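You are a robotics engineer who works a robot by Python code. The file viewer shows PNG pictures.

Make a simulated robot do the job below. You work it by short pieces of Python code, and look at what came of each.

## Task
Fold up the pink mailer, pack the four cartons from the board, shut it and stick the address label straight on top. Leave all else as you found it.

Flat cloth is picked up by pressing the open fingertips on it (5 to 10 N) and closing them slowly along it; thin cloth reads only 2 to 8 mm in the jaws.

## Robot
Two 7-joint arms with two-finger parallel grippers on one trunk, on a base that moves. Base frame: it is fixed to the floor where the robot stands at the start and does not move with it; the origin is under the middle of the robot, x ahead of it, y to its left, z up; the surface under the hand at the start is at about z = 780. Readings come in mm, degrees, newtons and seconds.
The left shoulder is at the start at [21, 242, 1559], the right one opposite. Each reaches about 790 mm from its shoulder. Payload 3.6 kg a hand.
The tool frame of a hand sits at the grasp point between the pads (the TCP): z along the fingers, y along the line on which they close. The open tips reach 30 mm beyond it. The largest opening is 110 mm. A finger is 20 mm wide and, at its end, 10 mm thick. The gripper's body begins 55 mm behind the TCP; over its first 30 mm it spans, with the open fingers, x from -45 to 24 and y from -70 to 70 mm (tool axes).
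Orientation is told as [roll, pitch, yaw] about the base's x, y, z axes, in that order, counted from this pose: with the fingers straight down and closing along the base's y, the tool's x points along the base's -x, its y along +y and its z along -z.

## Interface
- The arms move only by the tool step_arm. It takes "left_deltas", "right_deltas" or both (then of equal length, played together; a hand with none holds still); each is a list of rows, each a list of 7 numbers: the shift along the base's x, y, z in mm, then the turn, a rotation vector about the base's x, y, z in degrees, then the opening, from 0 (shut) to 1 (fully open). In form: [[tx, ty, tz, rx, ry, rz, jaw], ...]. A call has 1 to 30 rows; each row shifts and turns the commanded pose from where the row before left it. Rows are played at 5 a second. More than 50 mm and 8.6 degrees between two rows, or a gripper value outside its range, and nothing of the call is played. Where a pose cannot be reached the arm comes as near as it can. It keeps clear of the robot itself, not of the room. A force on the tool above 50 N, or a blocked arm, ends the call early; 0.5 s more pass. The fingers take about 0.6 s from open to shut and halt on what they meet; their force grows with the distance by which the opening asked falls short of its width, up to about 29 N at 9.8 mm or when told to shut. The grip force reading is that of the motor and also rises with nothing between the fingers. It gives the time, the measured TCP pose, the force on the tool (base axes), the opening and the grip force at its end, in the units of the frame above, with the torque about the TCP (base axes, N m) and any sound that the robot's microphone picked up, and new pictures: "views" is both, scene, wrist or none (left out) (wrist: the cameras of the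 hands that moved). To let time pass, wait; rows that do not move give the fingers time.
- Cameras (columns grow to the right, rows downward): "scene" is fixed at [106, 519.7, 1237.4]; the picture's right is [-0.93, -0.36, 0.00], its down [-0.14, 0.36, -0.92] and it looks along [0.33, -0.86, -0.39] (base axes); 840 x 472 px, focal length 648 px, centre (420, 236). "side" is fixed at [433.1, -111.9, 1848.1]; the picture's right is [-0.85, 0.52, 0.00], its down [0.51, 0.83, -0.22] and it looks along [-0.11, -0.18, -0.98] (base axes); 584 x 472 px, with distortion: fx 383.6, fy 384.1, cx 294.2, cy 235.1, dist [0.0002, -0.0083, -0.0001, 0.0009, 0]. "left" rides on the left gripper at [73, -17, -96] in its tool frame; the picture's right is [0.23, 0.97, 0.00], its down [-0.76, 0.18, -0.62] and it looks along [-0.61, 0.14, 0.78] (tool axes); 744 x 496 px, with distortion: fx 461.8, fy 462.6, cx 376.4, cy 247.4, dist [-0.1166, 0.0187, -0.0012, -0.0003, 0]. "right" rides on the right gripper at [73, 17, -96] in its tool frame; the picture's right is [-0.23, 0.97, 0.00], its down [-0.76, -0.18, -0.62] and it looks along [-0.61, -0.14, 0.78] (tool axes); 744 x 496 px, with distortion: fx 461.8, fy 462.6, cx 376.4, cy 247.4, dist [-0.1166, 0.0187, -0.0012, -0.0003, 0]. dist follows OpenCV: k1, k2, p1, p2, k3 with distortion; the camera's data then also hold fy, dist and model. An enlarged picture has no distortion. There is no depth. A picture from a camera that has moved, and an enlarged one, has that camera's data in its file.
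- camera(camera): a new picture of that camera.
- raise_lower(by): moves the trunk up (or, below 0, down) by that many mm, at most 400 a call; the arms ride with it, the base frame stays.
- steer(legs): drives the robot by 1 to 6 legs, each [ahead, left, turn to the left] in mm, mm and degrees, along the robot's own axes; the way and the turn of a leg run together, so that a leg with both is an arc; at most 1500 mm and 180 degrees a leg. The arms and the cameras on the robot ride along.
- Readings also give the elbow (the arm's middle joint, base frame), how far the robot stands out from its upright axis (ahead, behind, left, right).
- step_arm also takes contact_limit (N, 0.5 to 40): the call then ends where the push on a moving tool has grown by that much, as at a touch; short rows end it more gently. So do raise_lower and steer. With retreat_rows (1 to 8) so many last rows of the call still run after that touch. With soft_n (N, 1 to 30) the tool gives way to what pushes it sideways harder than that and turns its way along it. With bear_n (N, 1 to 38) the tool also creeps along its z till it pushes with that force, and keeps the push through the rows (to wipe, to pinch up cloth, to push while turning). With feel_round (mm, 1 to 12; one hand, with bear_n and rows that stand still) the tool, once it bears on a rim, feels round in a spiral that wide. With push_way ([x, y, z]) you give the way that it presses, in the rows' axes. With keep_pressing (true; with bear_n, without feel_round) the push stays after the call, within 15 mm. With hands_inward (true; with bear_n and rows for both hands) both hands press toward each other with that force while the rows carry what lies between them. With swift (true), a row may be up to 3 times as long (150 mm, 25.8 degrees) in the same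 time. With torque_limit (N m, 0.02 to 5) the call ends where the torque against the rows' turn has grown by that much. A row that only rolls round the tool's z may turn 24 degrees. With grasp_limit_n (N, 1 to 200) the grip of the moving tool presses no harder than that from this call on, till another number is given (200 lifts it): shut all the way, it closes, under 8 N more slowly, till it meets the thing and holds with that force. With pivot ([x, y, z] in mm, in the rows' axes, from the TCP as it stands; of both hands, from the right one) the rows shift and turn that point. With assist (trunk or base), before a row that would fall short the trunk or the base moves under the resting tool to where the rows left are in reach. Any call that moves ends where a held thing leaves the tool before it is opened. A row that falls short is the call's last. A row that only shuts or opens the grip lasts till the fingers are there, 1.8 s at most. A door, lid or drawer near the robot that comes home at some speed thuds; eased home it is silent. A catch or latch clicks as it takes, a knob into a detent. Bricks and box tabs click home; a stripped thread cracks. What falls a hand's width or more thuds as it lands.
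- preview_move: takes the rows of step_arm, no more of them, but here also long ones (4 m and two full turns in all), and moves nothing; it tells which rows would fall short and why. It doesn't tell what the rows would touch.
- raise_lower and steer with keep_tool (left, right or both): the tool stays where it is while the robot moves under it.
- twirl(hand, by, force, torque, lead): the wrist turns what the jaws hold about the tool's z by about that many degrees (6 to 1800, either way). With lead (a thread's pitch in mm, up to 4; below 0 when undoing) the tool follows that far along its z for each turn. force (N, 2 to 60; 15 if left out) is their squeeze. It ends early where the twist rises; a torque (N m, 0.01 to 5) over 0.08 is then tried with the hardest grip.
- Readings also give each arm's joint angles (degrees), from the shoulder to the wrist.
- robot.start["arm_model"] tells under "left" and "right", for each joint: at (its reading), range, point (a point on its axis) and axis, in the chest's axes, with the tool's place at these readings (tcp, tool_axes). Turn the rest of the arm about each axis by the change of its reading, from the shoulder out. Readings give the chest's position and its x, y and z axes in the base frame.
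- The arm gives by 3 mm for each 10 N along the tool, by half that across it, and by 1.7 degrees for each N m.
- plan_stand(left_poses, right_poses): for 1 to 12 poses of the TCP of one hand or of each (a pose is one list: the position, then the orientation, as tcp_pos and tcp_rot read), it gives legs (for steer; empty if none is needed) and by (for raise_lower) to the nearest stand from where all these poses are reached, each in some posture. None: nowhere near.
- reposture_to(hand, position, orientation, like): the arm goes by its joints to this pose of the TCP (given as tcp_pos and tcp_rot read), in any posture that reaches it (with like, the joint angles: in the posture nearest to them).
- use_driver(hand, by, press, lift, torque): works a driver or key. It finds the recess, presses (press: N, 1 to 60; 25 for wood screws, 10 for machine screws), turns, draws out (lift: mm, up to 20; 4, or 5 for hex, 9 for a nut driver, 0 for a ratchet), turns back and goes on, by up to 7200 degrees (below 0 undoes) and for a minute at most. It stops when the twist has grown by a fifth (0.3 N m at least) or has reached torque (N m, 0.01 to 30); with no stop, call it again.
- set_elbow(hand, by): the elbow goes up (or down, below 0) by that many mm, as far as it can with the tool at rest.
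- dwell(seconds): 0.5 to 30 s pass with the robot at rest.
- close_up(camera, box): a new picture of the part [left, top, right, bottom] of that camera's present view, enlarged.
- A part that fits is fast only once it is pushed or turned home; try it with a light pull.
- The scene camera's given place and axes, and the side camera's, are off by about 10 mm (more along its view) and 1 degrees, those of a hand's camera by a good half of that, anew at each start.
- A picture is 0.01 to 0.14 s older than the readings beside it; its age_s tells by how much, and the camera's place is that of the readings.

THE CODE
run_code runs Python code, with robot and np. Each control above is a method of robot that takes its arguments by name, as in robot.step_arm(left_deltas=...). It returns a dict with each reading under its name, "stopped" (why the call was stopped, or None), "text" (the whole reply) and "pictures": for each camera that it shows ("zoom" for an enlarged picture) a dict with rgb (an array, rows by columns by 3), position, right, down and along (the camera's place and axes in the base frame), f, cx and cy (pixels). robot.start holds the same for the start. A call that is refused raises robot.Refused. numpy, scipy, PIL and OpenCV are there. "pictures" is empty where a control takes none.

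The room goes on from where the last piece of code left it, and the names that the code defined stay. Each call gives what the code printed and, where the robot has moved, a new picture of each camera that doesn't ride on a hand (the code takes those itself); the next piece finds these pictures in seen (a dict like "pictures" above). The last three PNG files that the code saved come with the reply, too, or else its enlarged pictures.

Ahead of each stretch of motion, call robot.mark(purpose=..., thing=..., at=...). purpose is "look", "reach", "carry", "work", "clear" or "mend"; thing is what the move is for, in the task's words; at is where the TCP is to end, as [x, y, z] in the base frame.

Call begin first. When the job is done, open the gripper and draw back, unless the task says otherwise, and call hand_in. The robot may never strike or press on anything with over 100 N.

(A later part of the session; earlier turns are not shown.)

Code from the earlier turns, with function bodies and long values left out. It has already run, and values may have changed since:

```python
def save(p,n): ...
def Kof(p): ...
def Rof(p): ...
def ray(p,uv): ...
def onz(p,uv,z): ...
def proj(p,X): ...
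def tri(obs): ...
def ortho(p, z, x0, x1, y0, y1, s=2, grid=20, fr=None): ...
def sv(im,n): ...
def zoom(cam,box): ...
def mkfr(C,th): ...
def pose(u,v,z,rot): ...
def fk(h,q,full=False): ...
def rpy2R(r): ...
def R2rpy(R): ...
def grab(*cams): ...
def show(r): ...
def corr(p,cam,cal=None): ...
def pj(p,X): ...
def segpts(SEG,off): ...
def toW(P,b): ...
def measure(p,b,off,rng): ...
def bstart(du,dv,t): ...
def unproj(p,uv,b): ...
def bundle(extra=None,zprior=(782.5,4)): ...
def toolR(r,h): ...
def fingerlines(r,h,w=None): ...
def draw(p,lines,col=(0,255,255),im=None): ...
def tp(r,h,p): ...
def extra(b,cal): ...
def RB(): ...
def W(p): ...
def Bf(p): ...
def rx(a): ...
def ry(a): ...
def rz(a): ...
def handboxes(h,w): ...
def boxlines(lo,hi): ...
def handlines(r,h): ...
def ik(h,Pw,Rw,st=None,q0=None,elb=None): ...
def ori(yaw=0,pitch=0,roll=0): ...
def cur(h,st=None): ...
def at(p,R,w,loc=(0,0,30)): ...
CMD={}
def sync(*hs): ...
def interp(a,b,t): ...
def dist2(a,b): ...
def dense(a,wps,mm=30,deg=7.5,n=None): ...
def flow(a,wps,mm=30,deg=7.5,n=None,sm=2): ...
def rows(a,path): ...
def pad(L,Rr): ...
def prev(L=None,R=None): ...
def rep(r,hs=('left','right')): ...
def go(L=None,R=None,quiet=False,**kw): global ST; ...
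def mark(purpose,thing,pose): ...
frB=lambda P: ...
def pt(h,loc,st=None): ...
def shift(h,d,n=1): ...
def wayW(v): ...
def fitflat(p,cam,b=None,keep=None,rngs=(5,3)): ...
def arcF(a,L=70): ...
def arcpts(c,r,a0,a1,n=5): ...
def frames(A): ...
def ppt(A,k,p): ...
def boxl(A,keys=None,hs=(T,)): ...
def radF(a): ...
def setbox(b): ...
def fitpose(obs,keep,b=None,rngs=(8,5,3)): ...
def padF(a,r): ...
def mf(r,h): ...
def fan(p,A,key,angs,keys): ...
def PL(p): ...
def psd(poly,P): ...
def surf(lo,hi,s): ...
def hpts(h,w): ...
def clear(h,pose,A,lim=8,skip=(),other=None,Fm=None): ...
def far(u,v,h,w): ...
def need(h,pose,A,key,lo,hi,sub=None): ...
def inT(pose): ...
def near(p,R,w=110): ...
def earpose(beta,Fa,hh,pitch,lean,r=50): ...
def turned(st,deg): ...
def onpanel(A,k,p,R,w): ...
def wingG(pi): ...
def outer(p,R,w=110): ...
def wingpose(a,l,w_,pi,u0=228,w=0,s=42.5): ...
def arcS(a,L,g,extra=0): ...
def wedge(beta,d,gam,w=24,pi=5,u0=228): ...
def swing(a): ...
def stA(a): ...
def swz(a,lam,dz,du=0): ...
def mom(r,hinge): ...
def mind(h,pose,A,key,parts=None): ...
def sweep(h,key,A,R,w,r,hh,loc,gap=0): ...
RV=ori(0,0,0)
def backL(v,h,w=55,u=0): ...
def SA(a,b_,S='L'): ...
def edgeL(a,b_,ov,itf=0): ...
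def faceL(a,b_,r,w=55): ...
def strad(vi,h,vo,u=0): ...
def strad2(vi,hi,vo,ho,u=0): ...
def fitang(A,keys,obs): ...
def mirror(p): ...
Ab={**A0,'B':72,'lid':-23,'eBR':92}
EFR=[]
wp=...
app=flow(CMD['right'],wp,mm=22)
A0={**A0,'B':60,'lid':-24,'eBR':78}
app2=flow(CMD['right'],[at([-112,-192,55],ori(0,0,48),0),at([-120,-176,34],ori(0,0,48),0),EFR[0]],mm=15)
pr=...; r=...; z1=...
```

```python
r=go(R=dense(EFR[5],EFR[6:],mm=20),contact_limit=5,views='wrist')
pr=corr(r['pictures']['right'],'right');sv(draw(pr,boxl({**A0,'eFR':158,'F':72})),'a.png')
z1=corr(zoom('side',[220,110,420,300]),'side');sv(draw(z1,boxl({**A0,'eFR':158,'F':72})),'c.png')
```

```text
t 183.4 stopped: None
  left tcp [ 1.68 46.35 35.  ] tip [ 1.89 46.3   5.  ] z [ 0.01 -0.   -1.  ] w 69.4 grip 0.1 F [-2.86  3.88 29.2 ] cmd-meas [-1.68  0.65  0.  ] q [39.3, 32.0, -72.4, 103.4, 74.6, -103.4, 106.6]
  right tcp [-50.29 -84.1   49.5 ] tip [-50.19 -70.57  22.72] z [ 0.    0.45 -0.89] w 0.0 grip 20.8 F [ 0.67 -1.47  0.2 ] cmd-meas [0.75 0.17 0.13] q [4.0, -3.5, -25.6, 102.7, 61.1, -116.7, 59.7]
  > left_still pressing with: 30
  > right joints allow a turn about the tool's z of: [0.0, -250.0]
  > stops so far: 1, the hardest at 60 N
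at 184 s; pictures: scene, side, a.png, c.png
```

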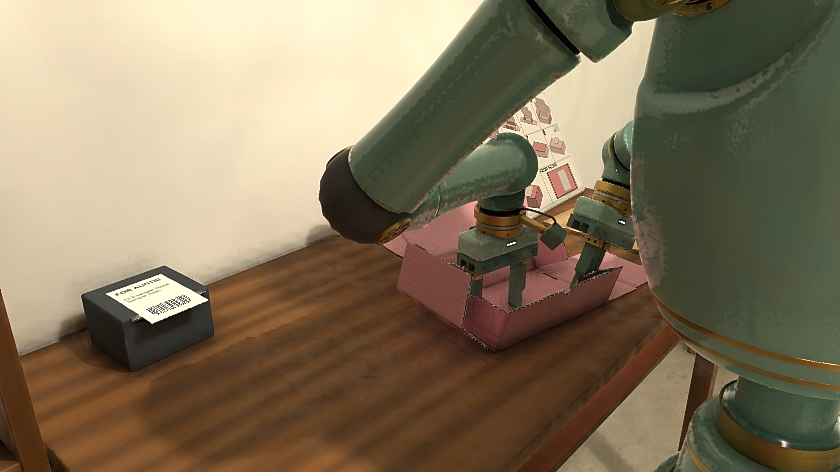

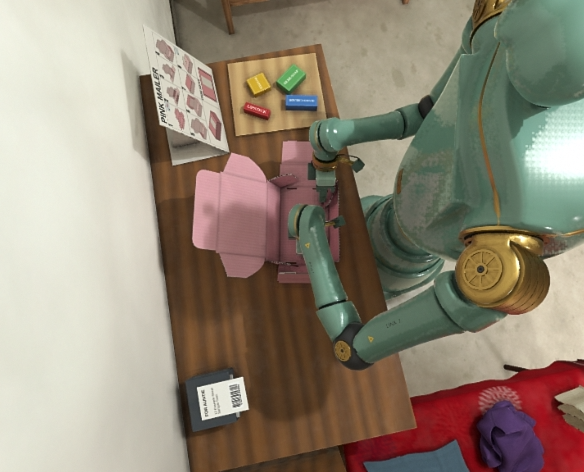

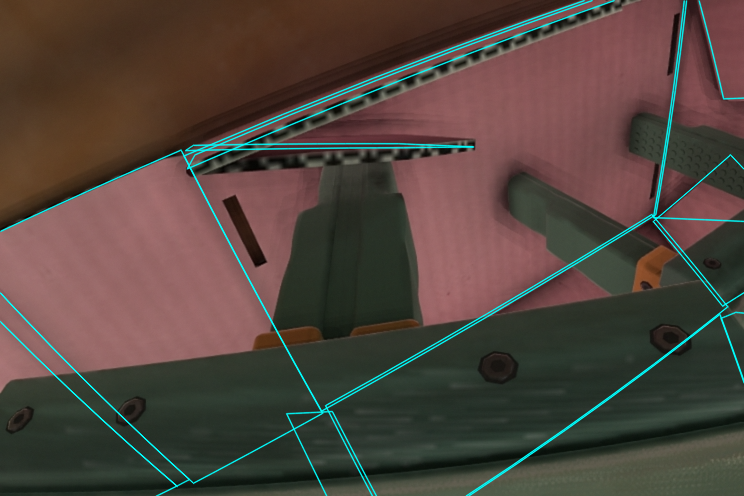

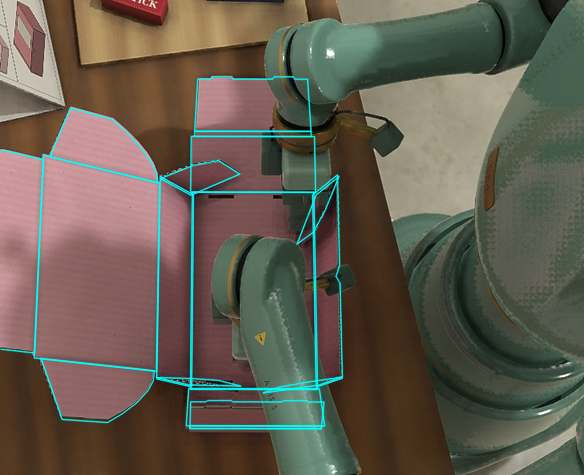

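```python
A0.update(eFR=82,F=75)
sync('right');CMD['right']=(*CMD['right'][:2],0)
R40=ori(0,0,40)
pa=flow(CMD['right'],[at([-20,-76,30],ori(0,0,27),0),at([-4,-84,58],ori(0,0,30),0),at([-22,-92,96],ori(0,0,34),0),at([-108,-95,96],R40,0),at([-108,-90,58],R40,0)],mm=22,sm=1)
pb=dense(pa[-1],[at([-81,-90,58],R40,0)],mm=10)
for p in pa: print((p[0]+30*p[1][:,2]).round(1),clear('right',p,A0,other=cur('left')))
print(clear('right',pb[-1],{**A0,'F':91},other=cur('left')))
RS=ori(0,0,-2.6);s0_=mirror(outer([0,263.5,2.2],RS))
pc=flow(pb[-1],[at([-102,-92,62],R40,0),at([-100,-135,92],ori(0,0,32),15),at([-50,-200,90],ori(0,0,16),70),mirror(outer([0,266,70],RS)),mirror(outer([0,265.5,16],RS))],mm=24,sm=1)
for p in pc: print((p[0]+30*p[1][:,2]).round(1),p[2],clear('right',p,{**A0,'F':83},other=cur('left')))
print(prev(R=pa+pb+pc))
```

```text
[-31.3 -74.4  29.2] [(3.5, 'finm', 'eFR'), (7.7, 'clampm', 'eFR')]
[-16.2 -78.7  40.5] [(6.9, 'finm', 'eFR')]
[ -9.2 -83.4  57. ] []
[-12.7 -87.7  75.6] []
[-24.1 -90.9  90.1] []
[-41.6 -92.6  95.6] []
[-62.3 -93.4  96. ] []
[-83.3 -94.1  96. ] []
[-100.   -94.1   91.7] []
[-107.1  -92.6   77.9] [(7.2, 'tipm', 'F')]
[-108.  -90.   58.] [(7.3, 'finm', 'F'), (7.5, 'tipm', 'F'), (7.5, 'tipp', 'F')]
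[(-0.6, 'tipm', 'F'), (-0.5, 'tipp', 'F'), (1.4, 'finm', 'F'), (1.5, 'tipm', 'eFR'), (2.1, 'finm', 'eFR'), (6.6, 'finp', 'F')]
[-96.5 -97.5  65.1] 2.0880810966226133 [(5.5, 'tipm', 'F'), (5.5, 'tipp', 'F'), (7.3, 'tipm', 'eFR')]
[-101.  -112.9   76.6] 7.318030627732166 []
[ -97.  -132.5   87. ] 16.29300793990383 []
[ -86.2 -152.2   90.8] 29.93975817501523 []
[ -71.4 -172.    90.6] 46.407773564550176 []
[ -55.2 -189.7   89. ] 63.32148361854834 []
[ -36.2 -201.3   84.5] 80.56252808179241 []
[ -16.7 -207.3   76.3] 96.66581023073998 []
[  -3.7 -210.1   62.3] 107.0229786890115 []
[   0.  -210.8   41.7] 110.0 []
[   0.  -210.6   18.5] 110.0 []
every row is in reach
at 184 s; pictures: scene, side
```

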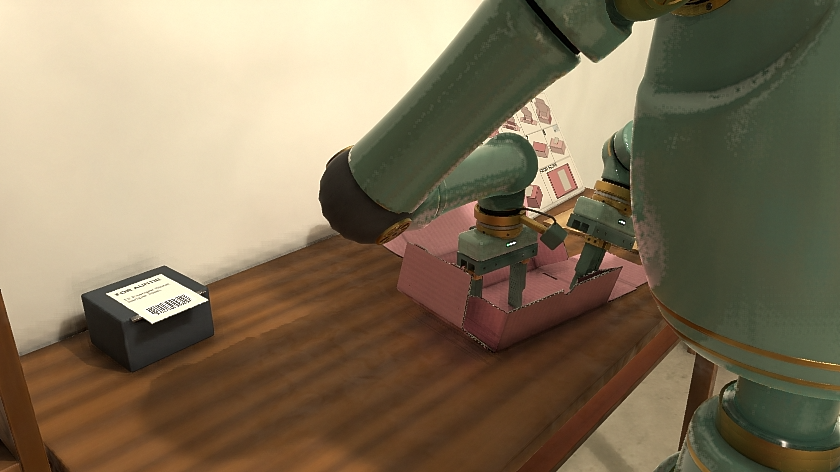

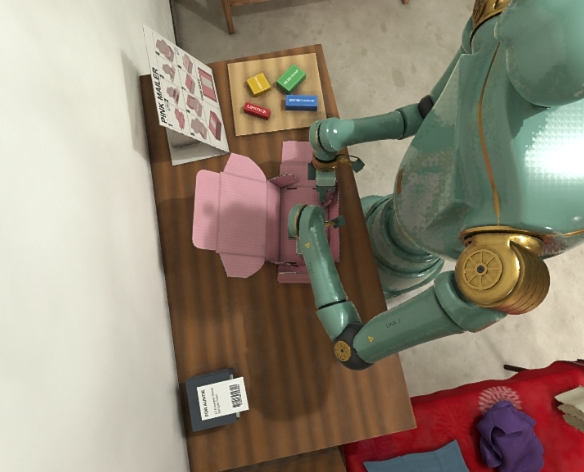

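```python
pa=flow(CMD['right'],[at([-20,-76,30],ori(0,0,27),0),at([-4,-84,58],ori(0,0,30),0),at([-22,-92,96],ori(0,0,34),0),at([-113,-92,96],R40,0),at([-112,-86,58],R40,0)],mm=22,sm=1)
pb=dense(pa[-1],[at([-80.5,-86,58],R40,0)],mm=10)
mark('reach','front wall of the pink mailer',pa[-1]);r=go(R=pa,quiet=True)
if not r['stopped']:
    mark('work','front wall of the pink mailer',pb[-1]);r=go(R=pb,contact_limit=5,views='wrist')
    A={**A0,'F':91}
    pr=corr(r['pictures']['right'],'right');sv(draw(pr,boxl(A)),'a.png')
    z2=corr(zoom('scene',[400,210,660,370]),'scene');sv(draw(z2,boxl(A,['F','eFL','eFR','oR','iR','floor'])),'b.png')
    z1=corr(zoom('side',[220,110,420,300]),'side');sv(draw(z1,boxl(A)),'c.png')
```

```text
t 187.8 stopped: None
  left tcp [ 1.73 46.27 35.  ] tip [ 1.94 46.21  5.  ] z [ 0.01 -0.   -1.  ] w 69.4 grip 0.1 F [-2.93  4.19 29.2 ] cmd-meas [-1.73  0.73  0.  ] q [39.4, 32.0, -72.4, 103.5, 74.7, -103.5, 106.7]
  right tcp [ -81.72 -103.43   81.1 ] tip [-81.75 -84.27  58.02] z [-0.    0.64 -0.77] w 0.0 grip 21.0 F [-1.74  0.34  0.  ] cmd-meas [ 1.22 -1.86 -0.12] q [-3.4, -2.8, -15.5, 112.5, 77.5, -122.4, 56.2]
  > left_still pressing with: 30
  > right joints allow a turn about the tool's z of: [0.0, -230.0]
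  > stops so far: 1, the hardest at 60 N
at 188 s; pictures: scene, side, a.png, b.png, c.png
```

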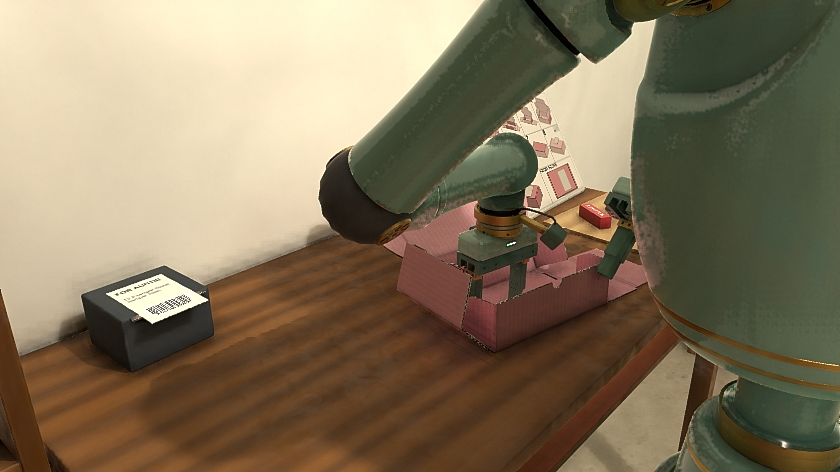

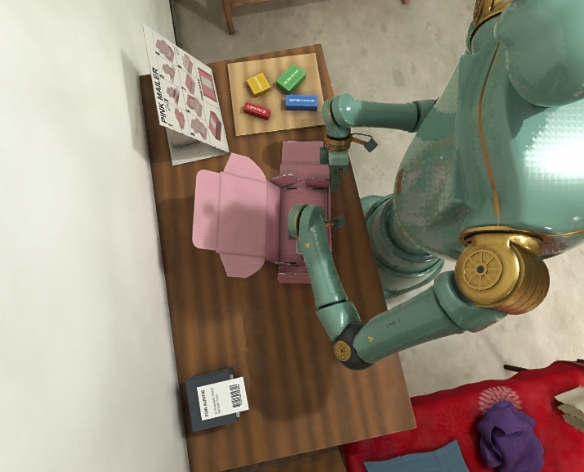

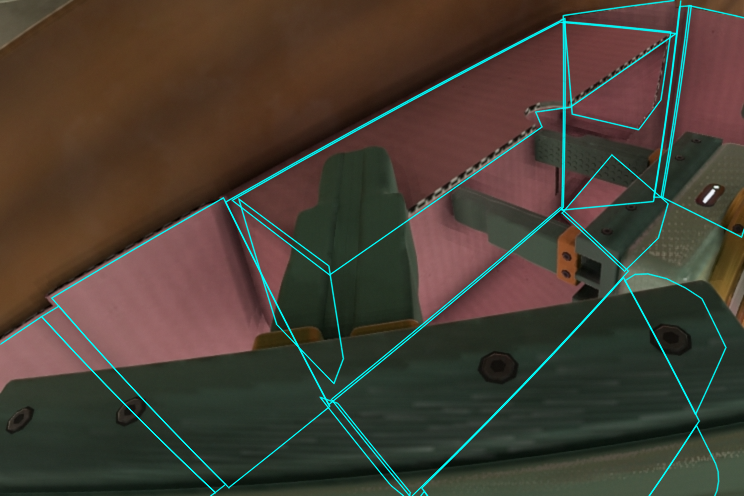

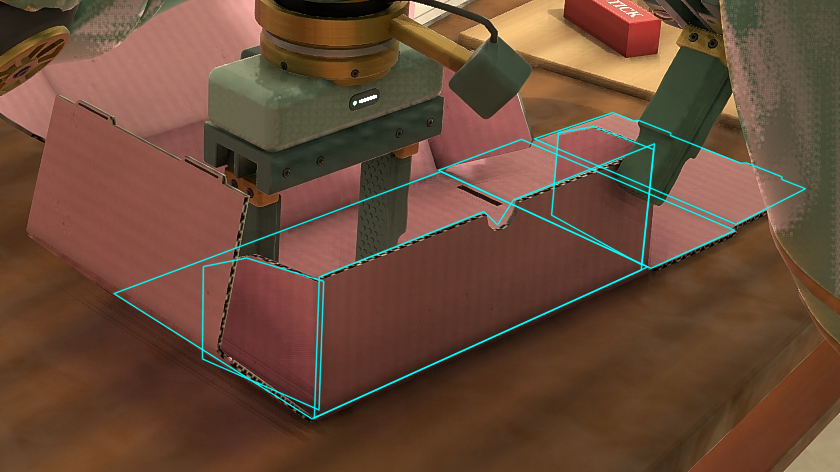

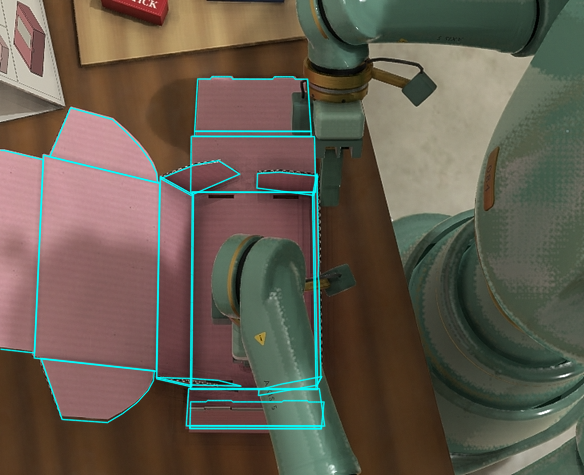

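```python
pc=flow(CMD['right'],[at([-102,-90,62],R40,0),at([-100,-135,92],ori(0,0,32),15),at([-50,-200,90],ori(0,0,16),70),mirror(outer([0,266,70],RS)),mirror(outer([0,265.5,16],RS))],mm=24,sm=1)
mark('reach','right side wall of the pink mailer',s0_);r=go(R=pc,views='wrist');print(pt('right',(0,-55,30)))
A0.update(F=83)
pr=corr(r['pictures']['right'],'right');sv(draw(pr,boxl(A0)),'a.png')
z2=corr(zoom('scene',[400,210,660,370]),'scene');sv(draw(z2,boxl(A0,['F','eFL','eFR','oR','iR','floor'])),'b.png')
z1=corr(zoom('side',[220,110,420,300]),'side');sv(draw(z1,boxl(A0)),'c.png')
```

```text
t 190.4 stopped: None
  left tcp [ 1.79 46.18 35.  ] tip [ 2.   46.13  5.  ] z [ 0.01 -0.   -1.  ] w 69.4 grip 0.0 F [-3.48  4.32 29.9 ] cmd-meas [-1.79  0.82  0.  ] q [39.3, 32.0, -72.4, 103.4, 74.7, -103.5, 106.6]
  right tcp [  -0.   -211.31   49.2 ] tip [  -0.05 -210.     19.23] z [-0.    0.04 -1.  ] w 110.0 grip 0.1 F [-0.74  0.25  0.2 ] cmd-meas [ 0.   -0.61 -0.74] q [20.6, 13.4, -35.7, 98.0, 67.9, -127.1, 74.7]
  > left_still pressing with: 30
  > right joints allow a turn about the tool's z of: [90.0, -250.0]
  > stops so far: 1, the hardest at 60 N
[  -0.07 -264.95   16.83]
at 190 s; pictures: scene, side, a.png, b.png, c.png
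```

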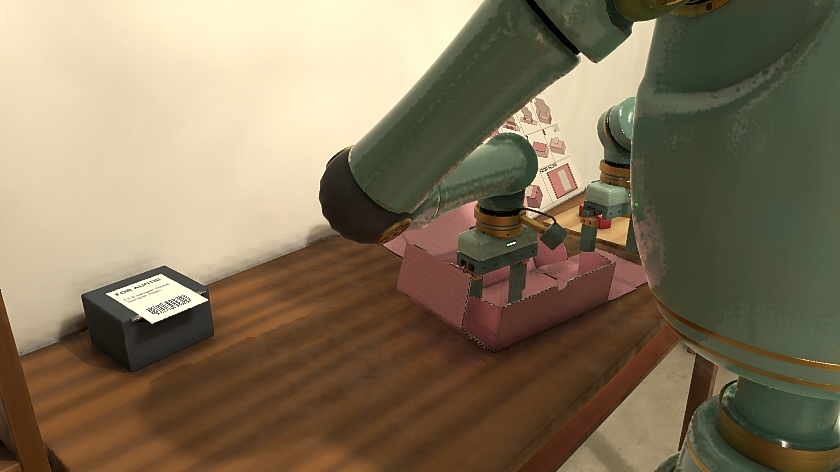

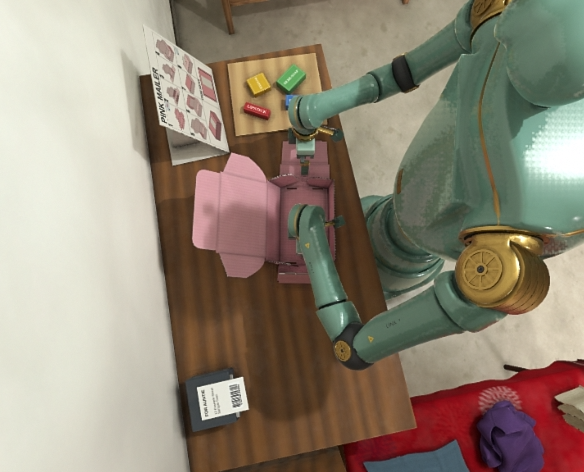

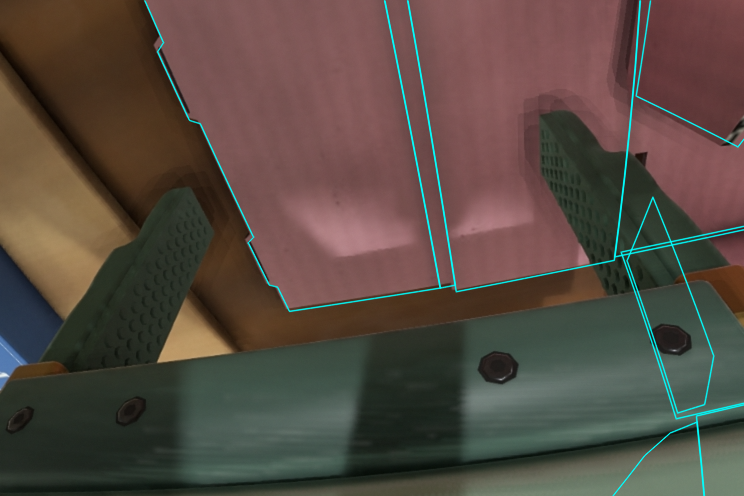

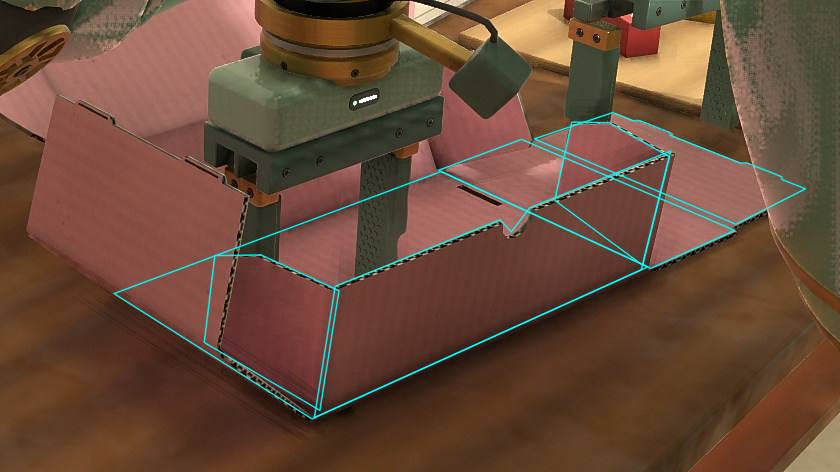

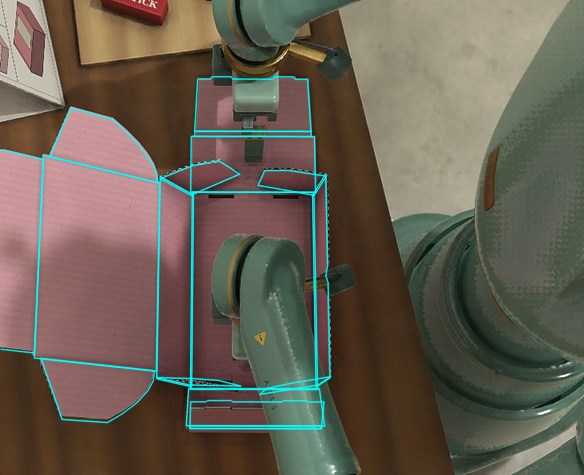

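```python
go(R=dense(CMD['right'],[s0_],mm=8),quiet=True)
r=go(R=[CMD['right']]*3,bear_n=2.5,push_way=[0,0,-1],quiet=True);print(pt('right',(0,-55,30)),RB().T@r['right_ft_force'])
mark('work','right side wall of the pink mailer',CMD['right'])
r=go(R=[CMD['right']]*9,bear_n=8,push_way=wayW([0,1,0]));print(pt('right',(0,-55,30)))
F=RB().T@np.array(r['right_ft_force'])
if F[1]<-5.5:
    CMD['right']=(cur('right')[0]+[0,1,-.5],CMD['right'][1],110);c0=CMD['right']
    path=[(c0[0]+arcS(a,70,-1,.5+a/25),c0[1],110) for a in(2,5,9,14,19,25,31,37,43)]
    mark('work','right side wall of the pink mailer',path[-1]);r=go(R=path,views='wrist');print(pt('right',(0,-55,30)))
    pr=corr(r['pictures']['right'],'right')
else: pr=corr(grab('right')[0],'right')
A={**A0,'sR':10,'iR':33}
sv(draw(pr,boxl(A)),'a.png')
z2=corr(zoom('scene',[500,200,660,320]),'scene');sv(draw(z2,boxl(A,['F','eFL','eFR','oR','iR','floor'])),'b.png')
```

```text
[  -0.22 -261.52    1.42] [1.46 1.25 1.5 ]
t 193.9 stopped: None
  left tcp [ 1.79 46.18 35.  ] tip [ 2.   46.13  5.  ] z [ 0.01 -0.   -1.  ] w 69.4 grip 0.1 F [-3.1   5.61 30.3 ] cmd-meas [-1.79  0.82  0.  ] q [39.3, 32.1, -72.4, 103.4, 74.7, -103.4, 106.5]
  right tcp [  -0.17 -205.31   32.6 ] tip [  -0.22 -204.52    2.61] z [-0.    0.03 -1.  ] w 110.0 grip 0.1 F [-0.45 -7.67  2.9 ] cmd-meas [ 0.17 -4.61  2.06] q [20.4, 12.6, -37.5, 95.1, 63.5, -123.0, 72.7]
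  > left_mean force: [0.2, 5.85, 29.6]
  > left_still pressing with: 30
  > right_mean force: [-2.66, -4.49, 2.57]
  > right joints allow a turn about the tool's z of: [90.0, -250.0]
  > stops so far: 1, the hardest at 60 N
[  -0.23 -259.5     1.17]
t 196.1 stopped: None
  left tcp [ 1.79 46.18 35.  ] tip [ 2.   46.13  5.  ] z [ 0.01 -0.   -1.  ] w 69.4 grip 0.0 F [-2.63  5.43 29.6 ] cmd-meas [-1.79  0.82  0.  ] q [39.3, 32.1, -72.4, 103.4, 74.6, -103.3, 106.4]
  right tcp [   0.23 -185.34   80.6 ] tip [   0.29 -184.87   50.6 ] z [ 0.    0.02 -1.  ] w 110.0 grip 0.4 F [ -1.22 -10.61   7.3 ] cmd-meas [-0.4   1.46 -2.27] q [22.0, 9.2, -36.6, 101.4, 73.2, -139.9, 86.1]
  > left_still pressing with: 30
  > right joints allow a turn about the tool's z of: [80.0, -260.0]
  > stops so far: 1, the hardest at 60 N
[  -0.01 -239.86   49.74]
at 196 s; pictures: scene, side, a.png, b.png
```

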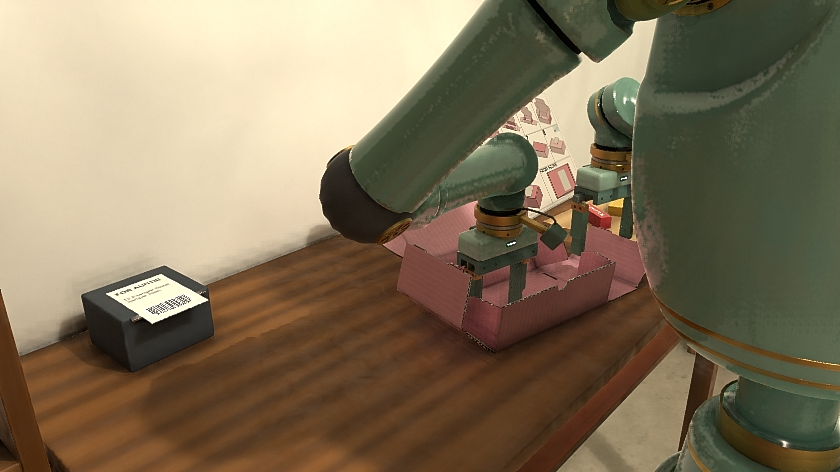

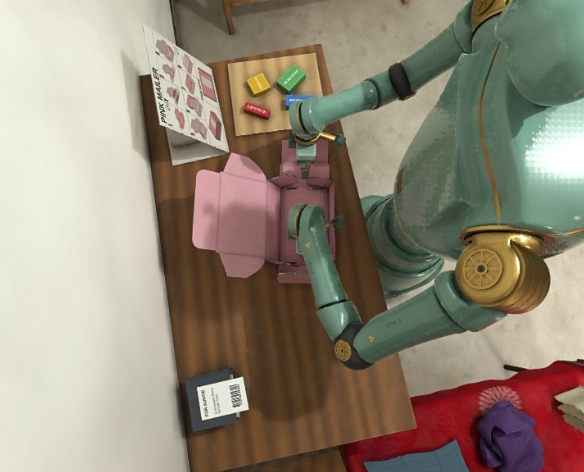

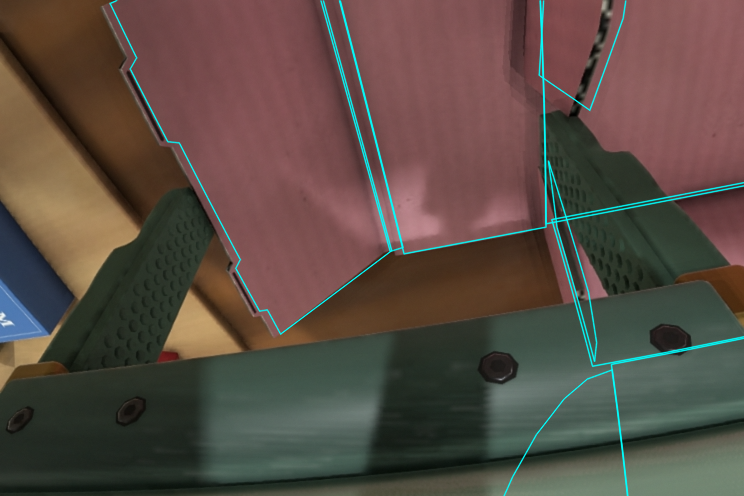

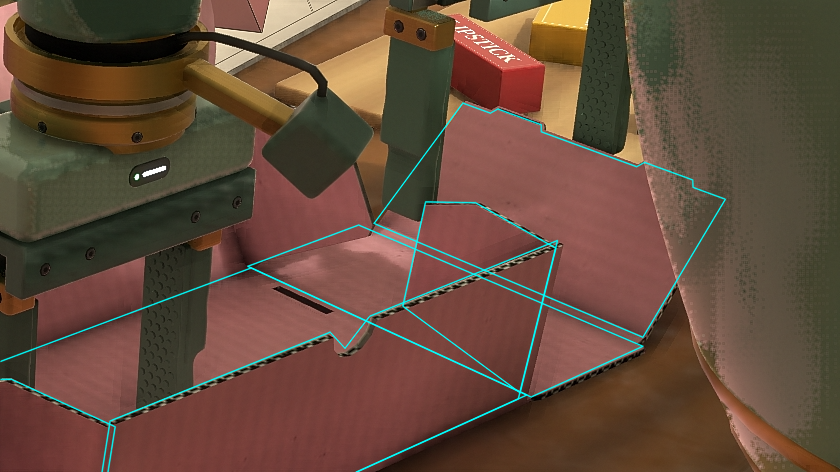

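```python
def backR(v,h,w=55,u=0): return mirror(backL(v,h,w,u))
CMD['right']=(cur('right')[0]+[0,2,-2],CMD['right'][1],110);c=CMD['right']
A0.update(F=82,sR=2,iR=8,eFR=84)
pR1=flow(c,[(c[0]+[0,-16,-10],c[1],110),backR(212,42,45),backR(263,36,0),backR(265.5,14,0),backR(263,4,0)],mm=24,sm=1)
for p in pR1: print((p[0]+30*p[1][:,2]).round(1),round(p[2]),clear('right',p,A0,lim=6))
# left: ear grasp
def earpose(Ba,w,r=41,s=43.5,p1=10):
    A={**A0,'B':Ba,'eBL':90};P=ppt(A,'eBL',[71+s,112.8+r,1.5])
    return at(P,ori(0,p1-(91-Ba),0),w)
G0=earpose(60,26);G1=earpose(91.5,0)
print(G0[0]+30*G0[1][:,2],G1[0]+30*G1[1][:,2])
pre=(G0[0]-36*G0[1][:,2],G0[1],26)
cl=(cur('left')[0]+[0,0,-10.5],cur('left')[1],70)
pL1=[(cl[0]+[0,0,16],cl[1],70)];pL1+=flow(pL1[0],[at([6,48,45],RV,55),at([35,72,100],ori(0,-12,0),30),(pre[0]+[0,-4,4],pre[1],26),pre],mm=22,sm=1)
for p in pL1+[G0]: print((p[0]+30*p[1][:,2]).round(1),round(p[2]),clear('left',p,A0,lim=6))
for Ba in (65,70,75,80,85,91.5): print(Ba,clear('left',earpose(Ba,3),{**A0,'B':Ba,'eBL':90},lim=10,skip=['eBL']))
old=CMD['left'];CMD['left']=cl
print(prev(L=pL1+[G0]+[earpose(b,0) for b in (65,70,75,80,85,91.5)]));print(prev(R=pR1));CMD['left']=old
```

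```text
[   0.2 -201.    41.6] 100 []
[   0.1 -221.6   40.3] 77 []
[   0.  -242.9   40.5] 46 []
[   0.  -261.2   35.6] 19 []
[   0.  -271.3   22.8] 4 []
[   0. -273.    4.] 0 [(4.0, 'tipm', 'table'), (4.0, 'tipp', 'table'), (4.8, 'tipp', 'iR')]
[ 57.24 112.8   59.67] [ 28.88 112.8   43.91]
[ 2.  46.1 10.5] 70 []
[ 4.8 47.7 30.5] 61 []
[ 9.7 51.2 49.1] 53 []
[17.2 57.2 66. ] 45 []
[25.8 64.4 82.4] 38 []
[35.4 73.  94.7] 32 []
[47.3 85.  98.6] 29 []
[59.6 98.8 97. ] 27 []
[ 70.1 112.8  93.3] 26 [(5.1, 'finp', 'iL')]
[ 57.2 112.8  59.7] 26 [(5.0, 'finp', 'iL')]
65 []
70 []
75 []
80 []
85 [(7.7, 'body', 'iL'), (9.8, 'box', 'iL')]
91.5 [(0.4, 'body', 'iL'), (6.3, 'box', 'iL')]
every row is in reach
every row is in reach
at 196 s; pictures: scene, side
```

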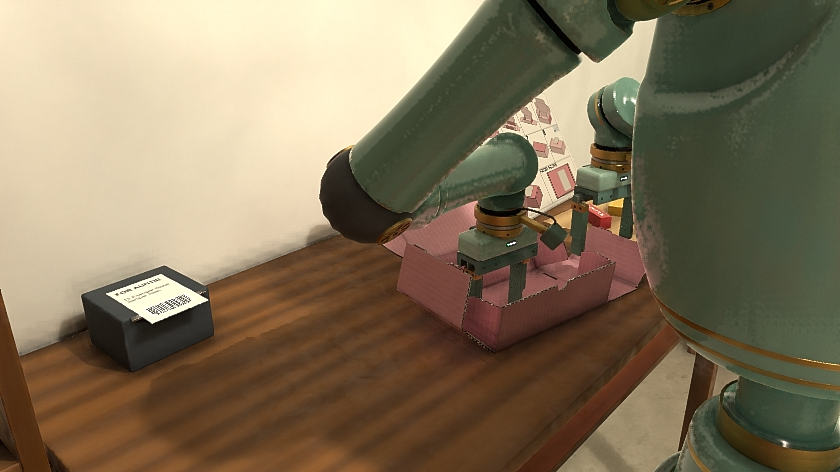

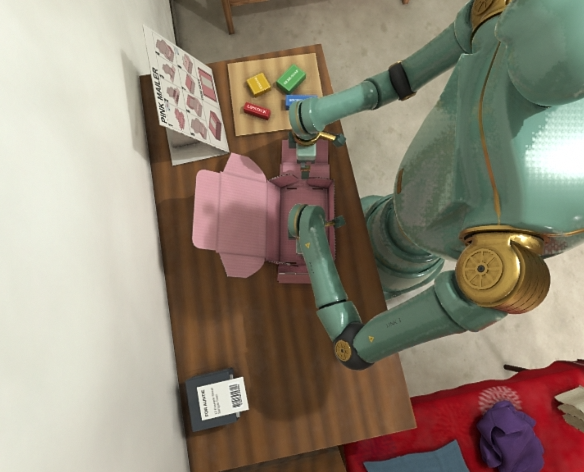

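```python
def earpose(Ba,w,r=41,s=44.5,p1=3):
    A={**A0,'B':Ba,'eBL':90};P=ppt(A,'eBL',[71+s,112.8+r,1.5])
    return at(P+[0,1,0],ori(0,p1-(91-Ba),0),w)
G0=earpose(60,26);pre=(G0[0]-34*G0[1][:,2],G0[1],26)
for Ba in (60,70,80,85,91.5): print(Ba,clear('left',earpose(Ba,3),{**A0,'B':Ba,'eBL':90},lim=12,skip=['eBL']))
pR1=flow(c,[(c[0]+[0,-16,-10],c[1],110),backR(212,42,45),backR(263,38,0),backR(266,22,0)],mm=22,sm=1)
pL1=[(cl[0]+[0,0,16],cl[1],70)];pL1+=flow(pL1[0],[at([6,48,45],RV,55),at([38,72,100],ori(0,-15,0),30),(pre[0]+[0,-4,4],pre[1],26),pre],mm=22,sm=1)
bad=[clear('left',p,A0,lim=4) for p in pL1+[G0]];print(bad)
if not any(bad):
    mark('reach','right side wall of the pink mailer',pR1[-1]);r=go(R=pR1[:2],quiet=True)
    CMD['left']=cl
    mark('reach','left back ear of the pink mailer',G0);r=go(pL1,pR1[2:],views='wrist')
    pl=corr(r['pictures']['left'],'left');pr=corr(r['pictures']['right'],'right')
    sv(draw(pl,boxl(A0)),'a.png');sv(draw(pr,boxl(A0)),'b.png')
    z1=corr(zoom('side',[180,110,380,300]),'side');sv(draw(z1,boxl(A0)),'c.png')
```

```text
60 []
70 [(11.5, 'clampp', 'iL')]
80 [(10.5, 'clampp', 'iL'), (11.3, 'body', 'iL')]
85 [(8.5, 'body', 'iL'), (10.1, 'box', 'iL'), (10.5, 'clampp', 'iL')]
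91.5 [(4.9, 'body', 'iL'), (5.6, 'box', 'iL'), (10.6, 'clampp', 'iL')]
[[], [], [], [], [], [], [], [], [], []]
t 200.4 stopped: None
  left tcp [ 86.98 113.24 115.2 ] tip [ 72.71 113.27  88.81] z [-0.48  0.   -0.88] w 25.5 grip 0.0 F [-0.45 -0.04  0.5 ] cmd-meas [0.81 0.56 1.85] q [58.7, 32.6, -69.9, 76.0, 127.0, -126.1, 93.8]
  right tcp [   0.41 -273.63   52.7 ] tip [   0.3  -273.63   22.7 ] z [-0. -0. -1.] w 0.0 grip 22.6 F [-0.23  0.56  0.1 ] cmd-meas [-0.41 -2.37 -0.7 ] q [19.5, 19.8, -31.2, 100.2, 70.6, -128.0, 70.6]
  > left joints allow a turn about the tool's z of: [290.0, -110.0]
  > right joints allow a turn about the tool's z of: [120.0, -250.0]
  > stops so far: 1, the hardest at 60 N
at 200 s; pictures: scene, side, a.png, b.png, c.png
```

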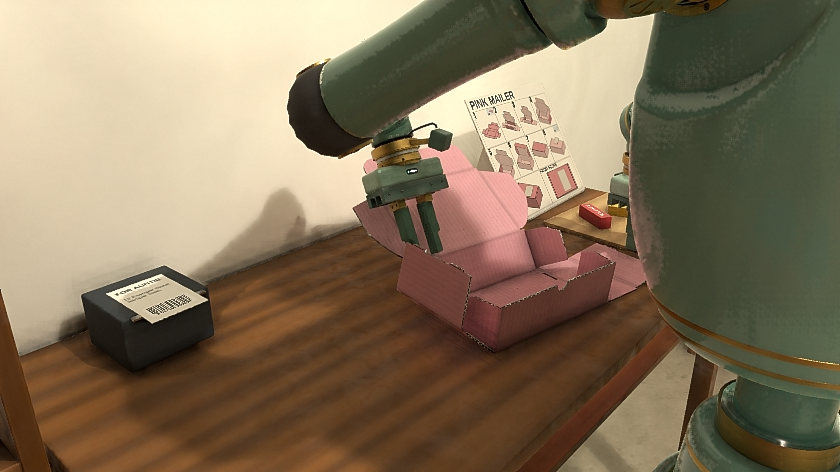

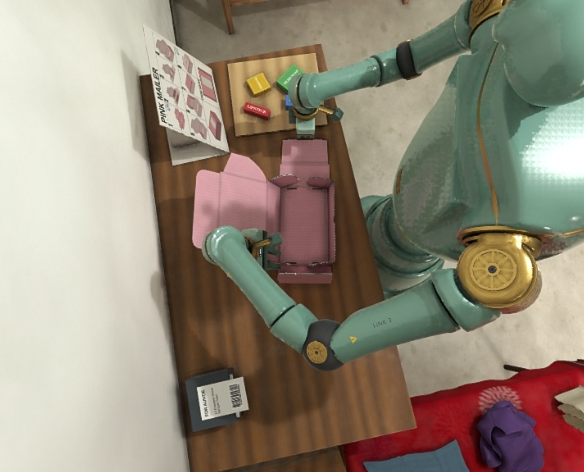

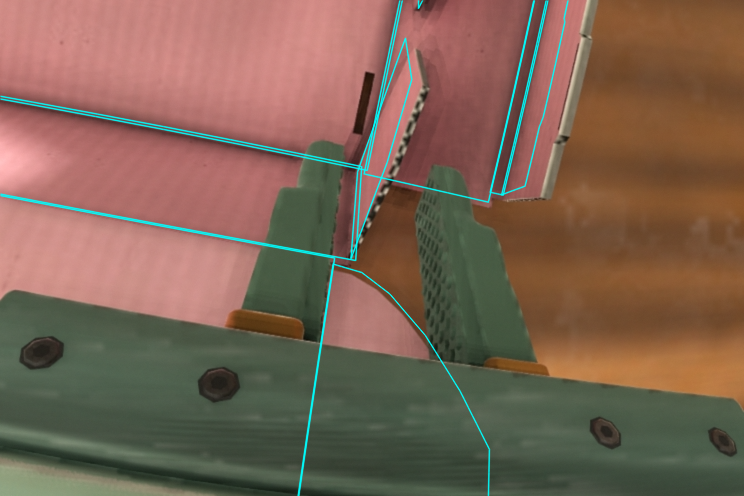

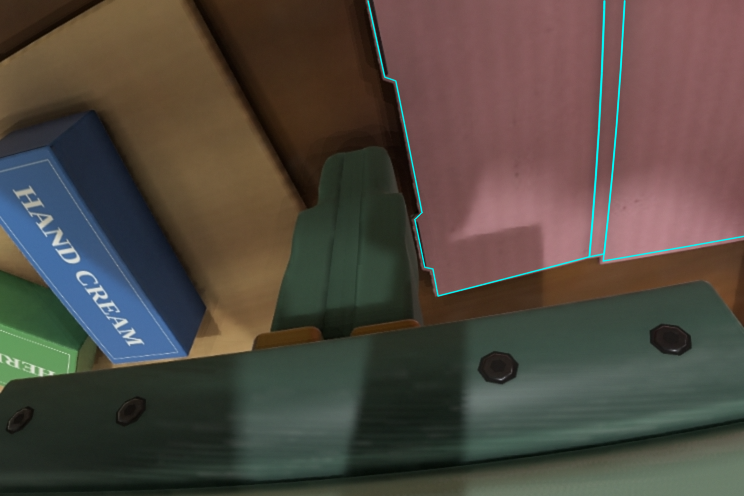

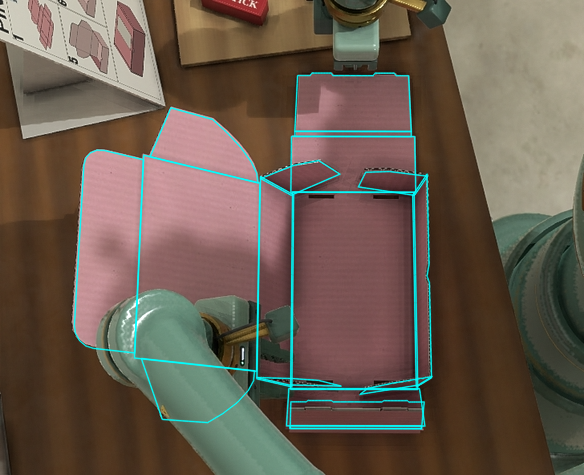

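```python
zl=corr(zoom('left',[300,20,620,290]),'left')
A=fitang(A0,['B','eBL'],[(pl,'eBL',[122.8,179.7,1.5],(427,89)),(pl,'eBL',[75,179.7,1.5],(416,48)),(pl,'B',[140.5,113,1.5],(354,263))])
sv(draw(zl,boxl(A,hs=(1.5,))),'a.png');sv(zl['rgb'],'b.png')
```

```text
{'B': np.float64(59.0), 'eBL': np.float64(81.4)} [-0.  -0.2  2.  -4.3 -0.2  2.2]
at 200 s; pictures: a.png, b.png
```

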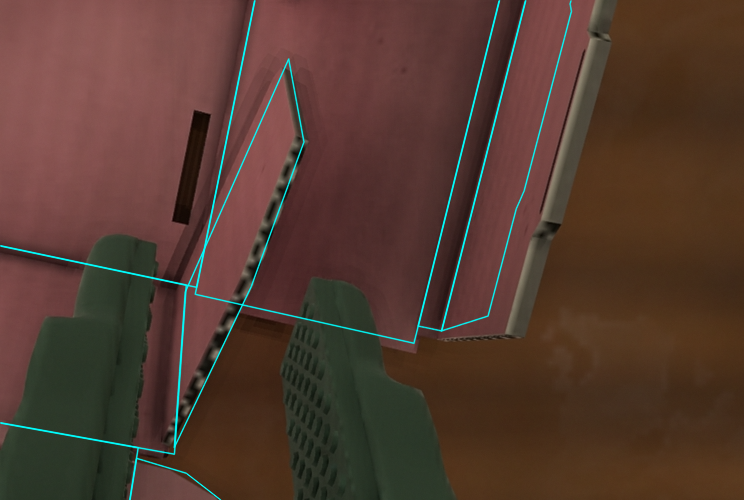

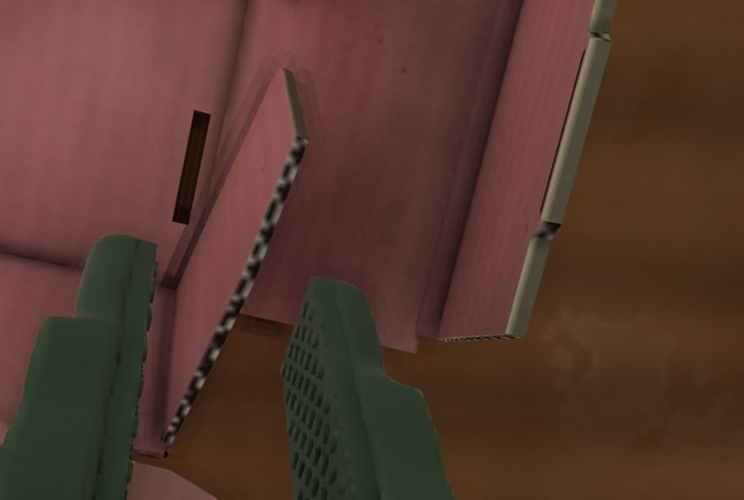

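```python
A0.update(B=59.5,eBL=82,iL=44)
g=earpose(59.5,26);g=(g[0]+[0.8,0.8,1.5],g[1],26)
off=np.array([0.8,0.3,1.5])
ep=lambda Ba,w:(earpose(Ba,w)[0]+off,earpose(Ba,w)[1],w)
r=go(L=dense(CMD['left'],[g],mm=14)+[(g[0],g[1],0)],quiet=True);print(r['left_width'],r['left_grasp_force'],r['stopped'])
if 0.5<r['left_width']<6 or True:
    path=[ep(b,0) for b in (63,68,73,78,83,87,90)]
    if r['left_grasp_force']>15:
        mark('work','back wall of the pink mailer',path[-1]);r=go(L=path,views='wrist',contact_limit=15)
A={**A0,'B':90,'eBL':90}
pl=corr(grab('left')[0],'left');sv(draw(pl,boxl(A)),'a.png')
z2=corr(zoom('scene',[340,110,660,370]),'scene');sv(draw(z2,boxl(A)),'b.png')
z1=corr(zoom('side',[200,110,400,300]),'side');sv(draw(z1,boxl(A)),'c.png')
```

```text
2.0 29.2 None
t 204.2 stopped: None
  left tcp [ 27.86 113.75  76.  ] tip [ 28.69 113.91  46.01] z [ 0.03  0.01 -1.  ] w 2.0 grip 28.8 F [ 0.1  -1.11 -0.2 ] cmd-meas [1.9  0.35 1.48] q [40.1, 43.8, -66.3, 111.4, 80.8, -105.1, 102.2]
  right tcp [   0.6  -273.75   52.5 ] tip [   0.49 -273.75   22.5 ] z [-0. -0. -1.] w 0.0 grip 22.7 F [-0.43 -0.26  0.2 ] cmd-meas [-0.6  -2.25 -0.5 ] q [19.5, 19.8, -31.2, 100.1, 70.6, -128.0, 70.6]
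  > left joints allow a turn about the tool's z of: [270.0, -70.0]
  > stops so far: 1, the hardest at 60 N
at 204 s; pictures: scene, side, a.png, b.png, c.png
```

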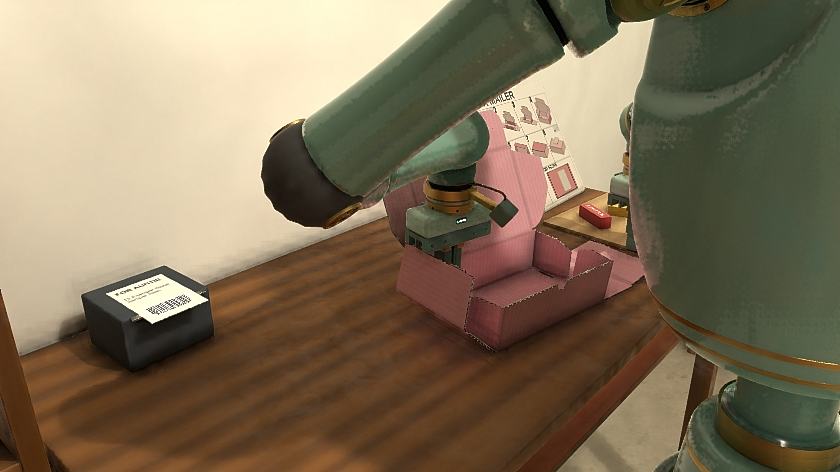

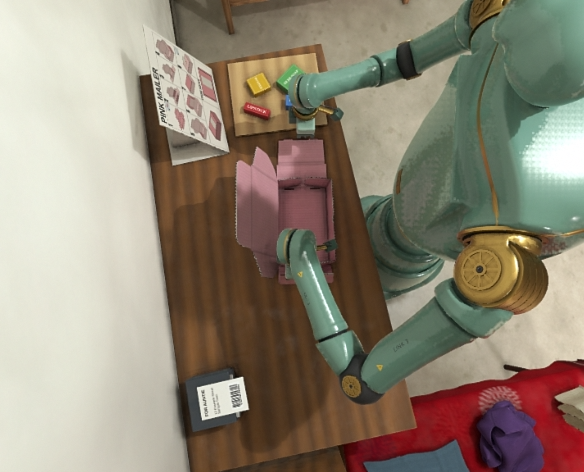

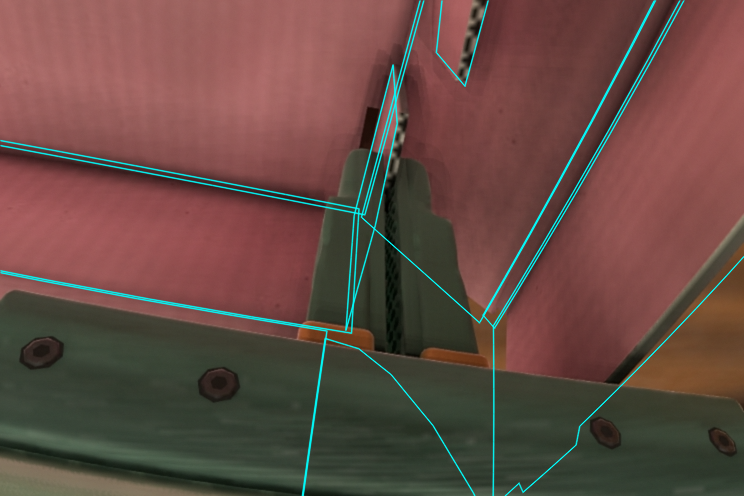

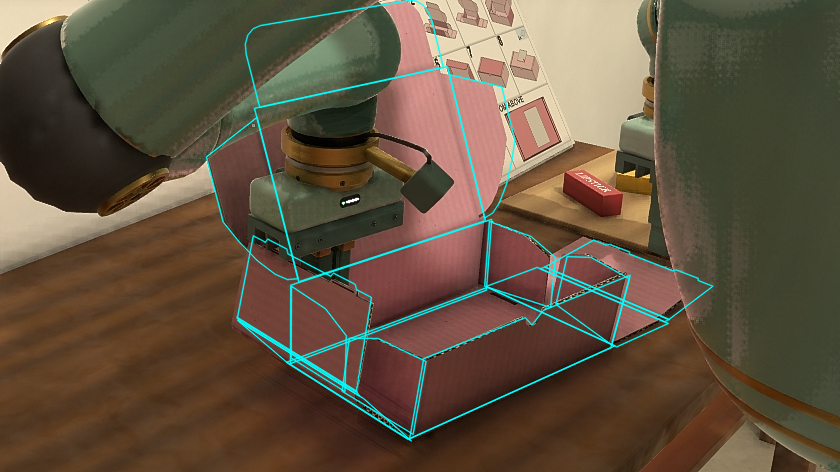

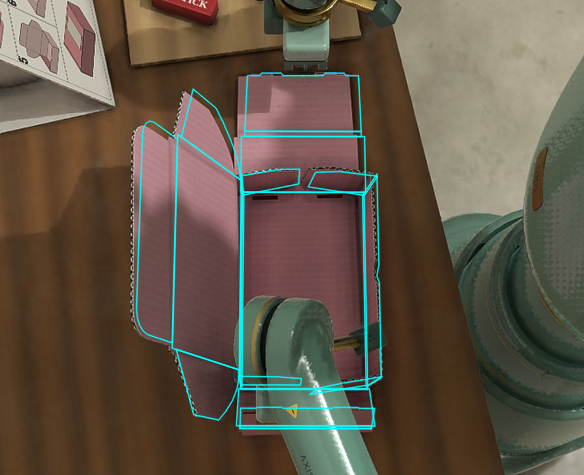

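```python
mark('work','hold down the pink mailer by its left back ear',ep(92,0))
r=go(L=[ep(92,0)]*6,bear_n=24,push_way=[0,0,-1],keep_pressing=True)
A0.update(B=91.5,eBL=88,oL=44,iL=50)
pr=corr(grab('right')[0],'right');sv(draw(pr,boxl(A0)),'a.png')
pl=corr(grab('left')[0],'left');sv(draw(pl,boxl(A0)),'b.png')
z1=corr(zoom('side',[240,125,370,300]),'side');sv(z1['rgb'],'c.png')
```

```text
t 205.5 stopped: None
  left tcp [ 28.07 113.41  73.7 ] tip [ 29.74 113.57  43.75] z [ 0.06  0.01 -1.  ] w 2.0 grip 29.0 F [ 0.2  3.3 24.2] cmd-meas [-0.89  0.69  2.27] q [39.2, 44.0, -66.2, 112.0, 78.2, -104.2, 102.3]
  right tcp [  -1.62 -275.11   52.6 ] tip [  -1.67 -275.11   22.6 ] z [-0. -0. -1.] w 0.0 grip 23.1 F [-1.09 -0.32  0.3 ] cmd-meas [ 1.62 -0.89 -0.6 ] q [19.5, 19.8, -31.3, 100.1, 70.6, -127.9, 70.6]
  > left_mean force: [2.67, 2.0, 23.84]
  > left_still pressing with: 24
  > right_mean force: [-0.04, 0.11, -0.05]
  > left joints allow a turn about the tool's z of: [280.0, -70.0]
  > stops so far: 1, the hardest at 60 N
at 206 s; pictures: scene, side, a.png, b.png, c.png
```

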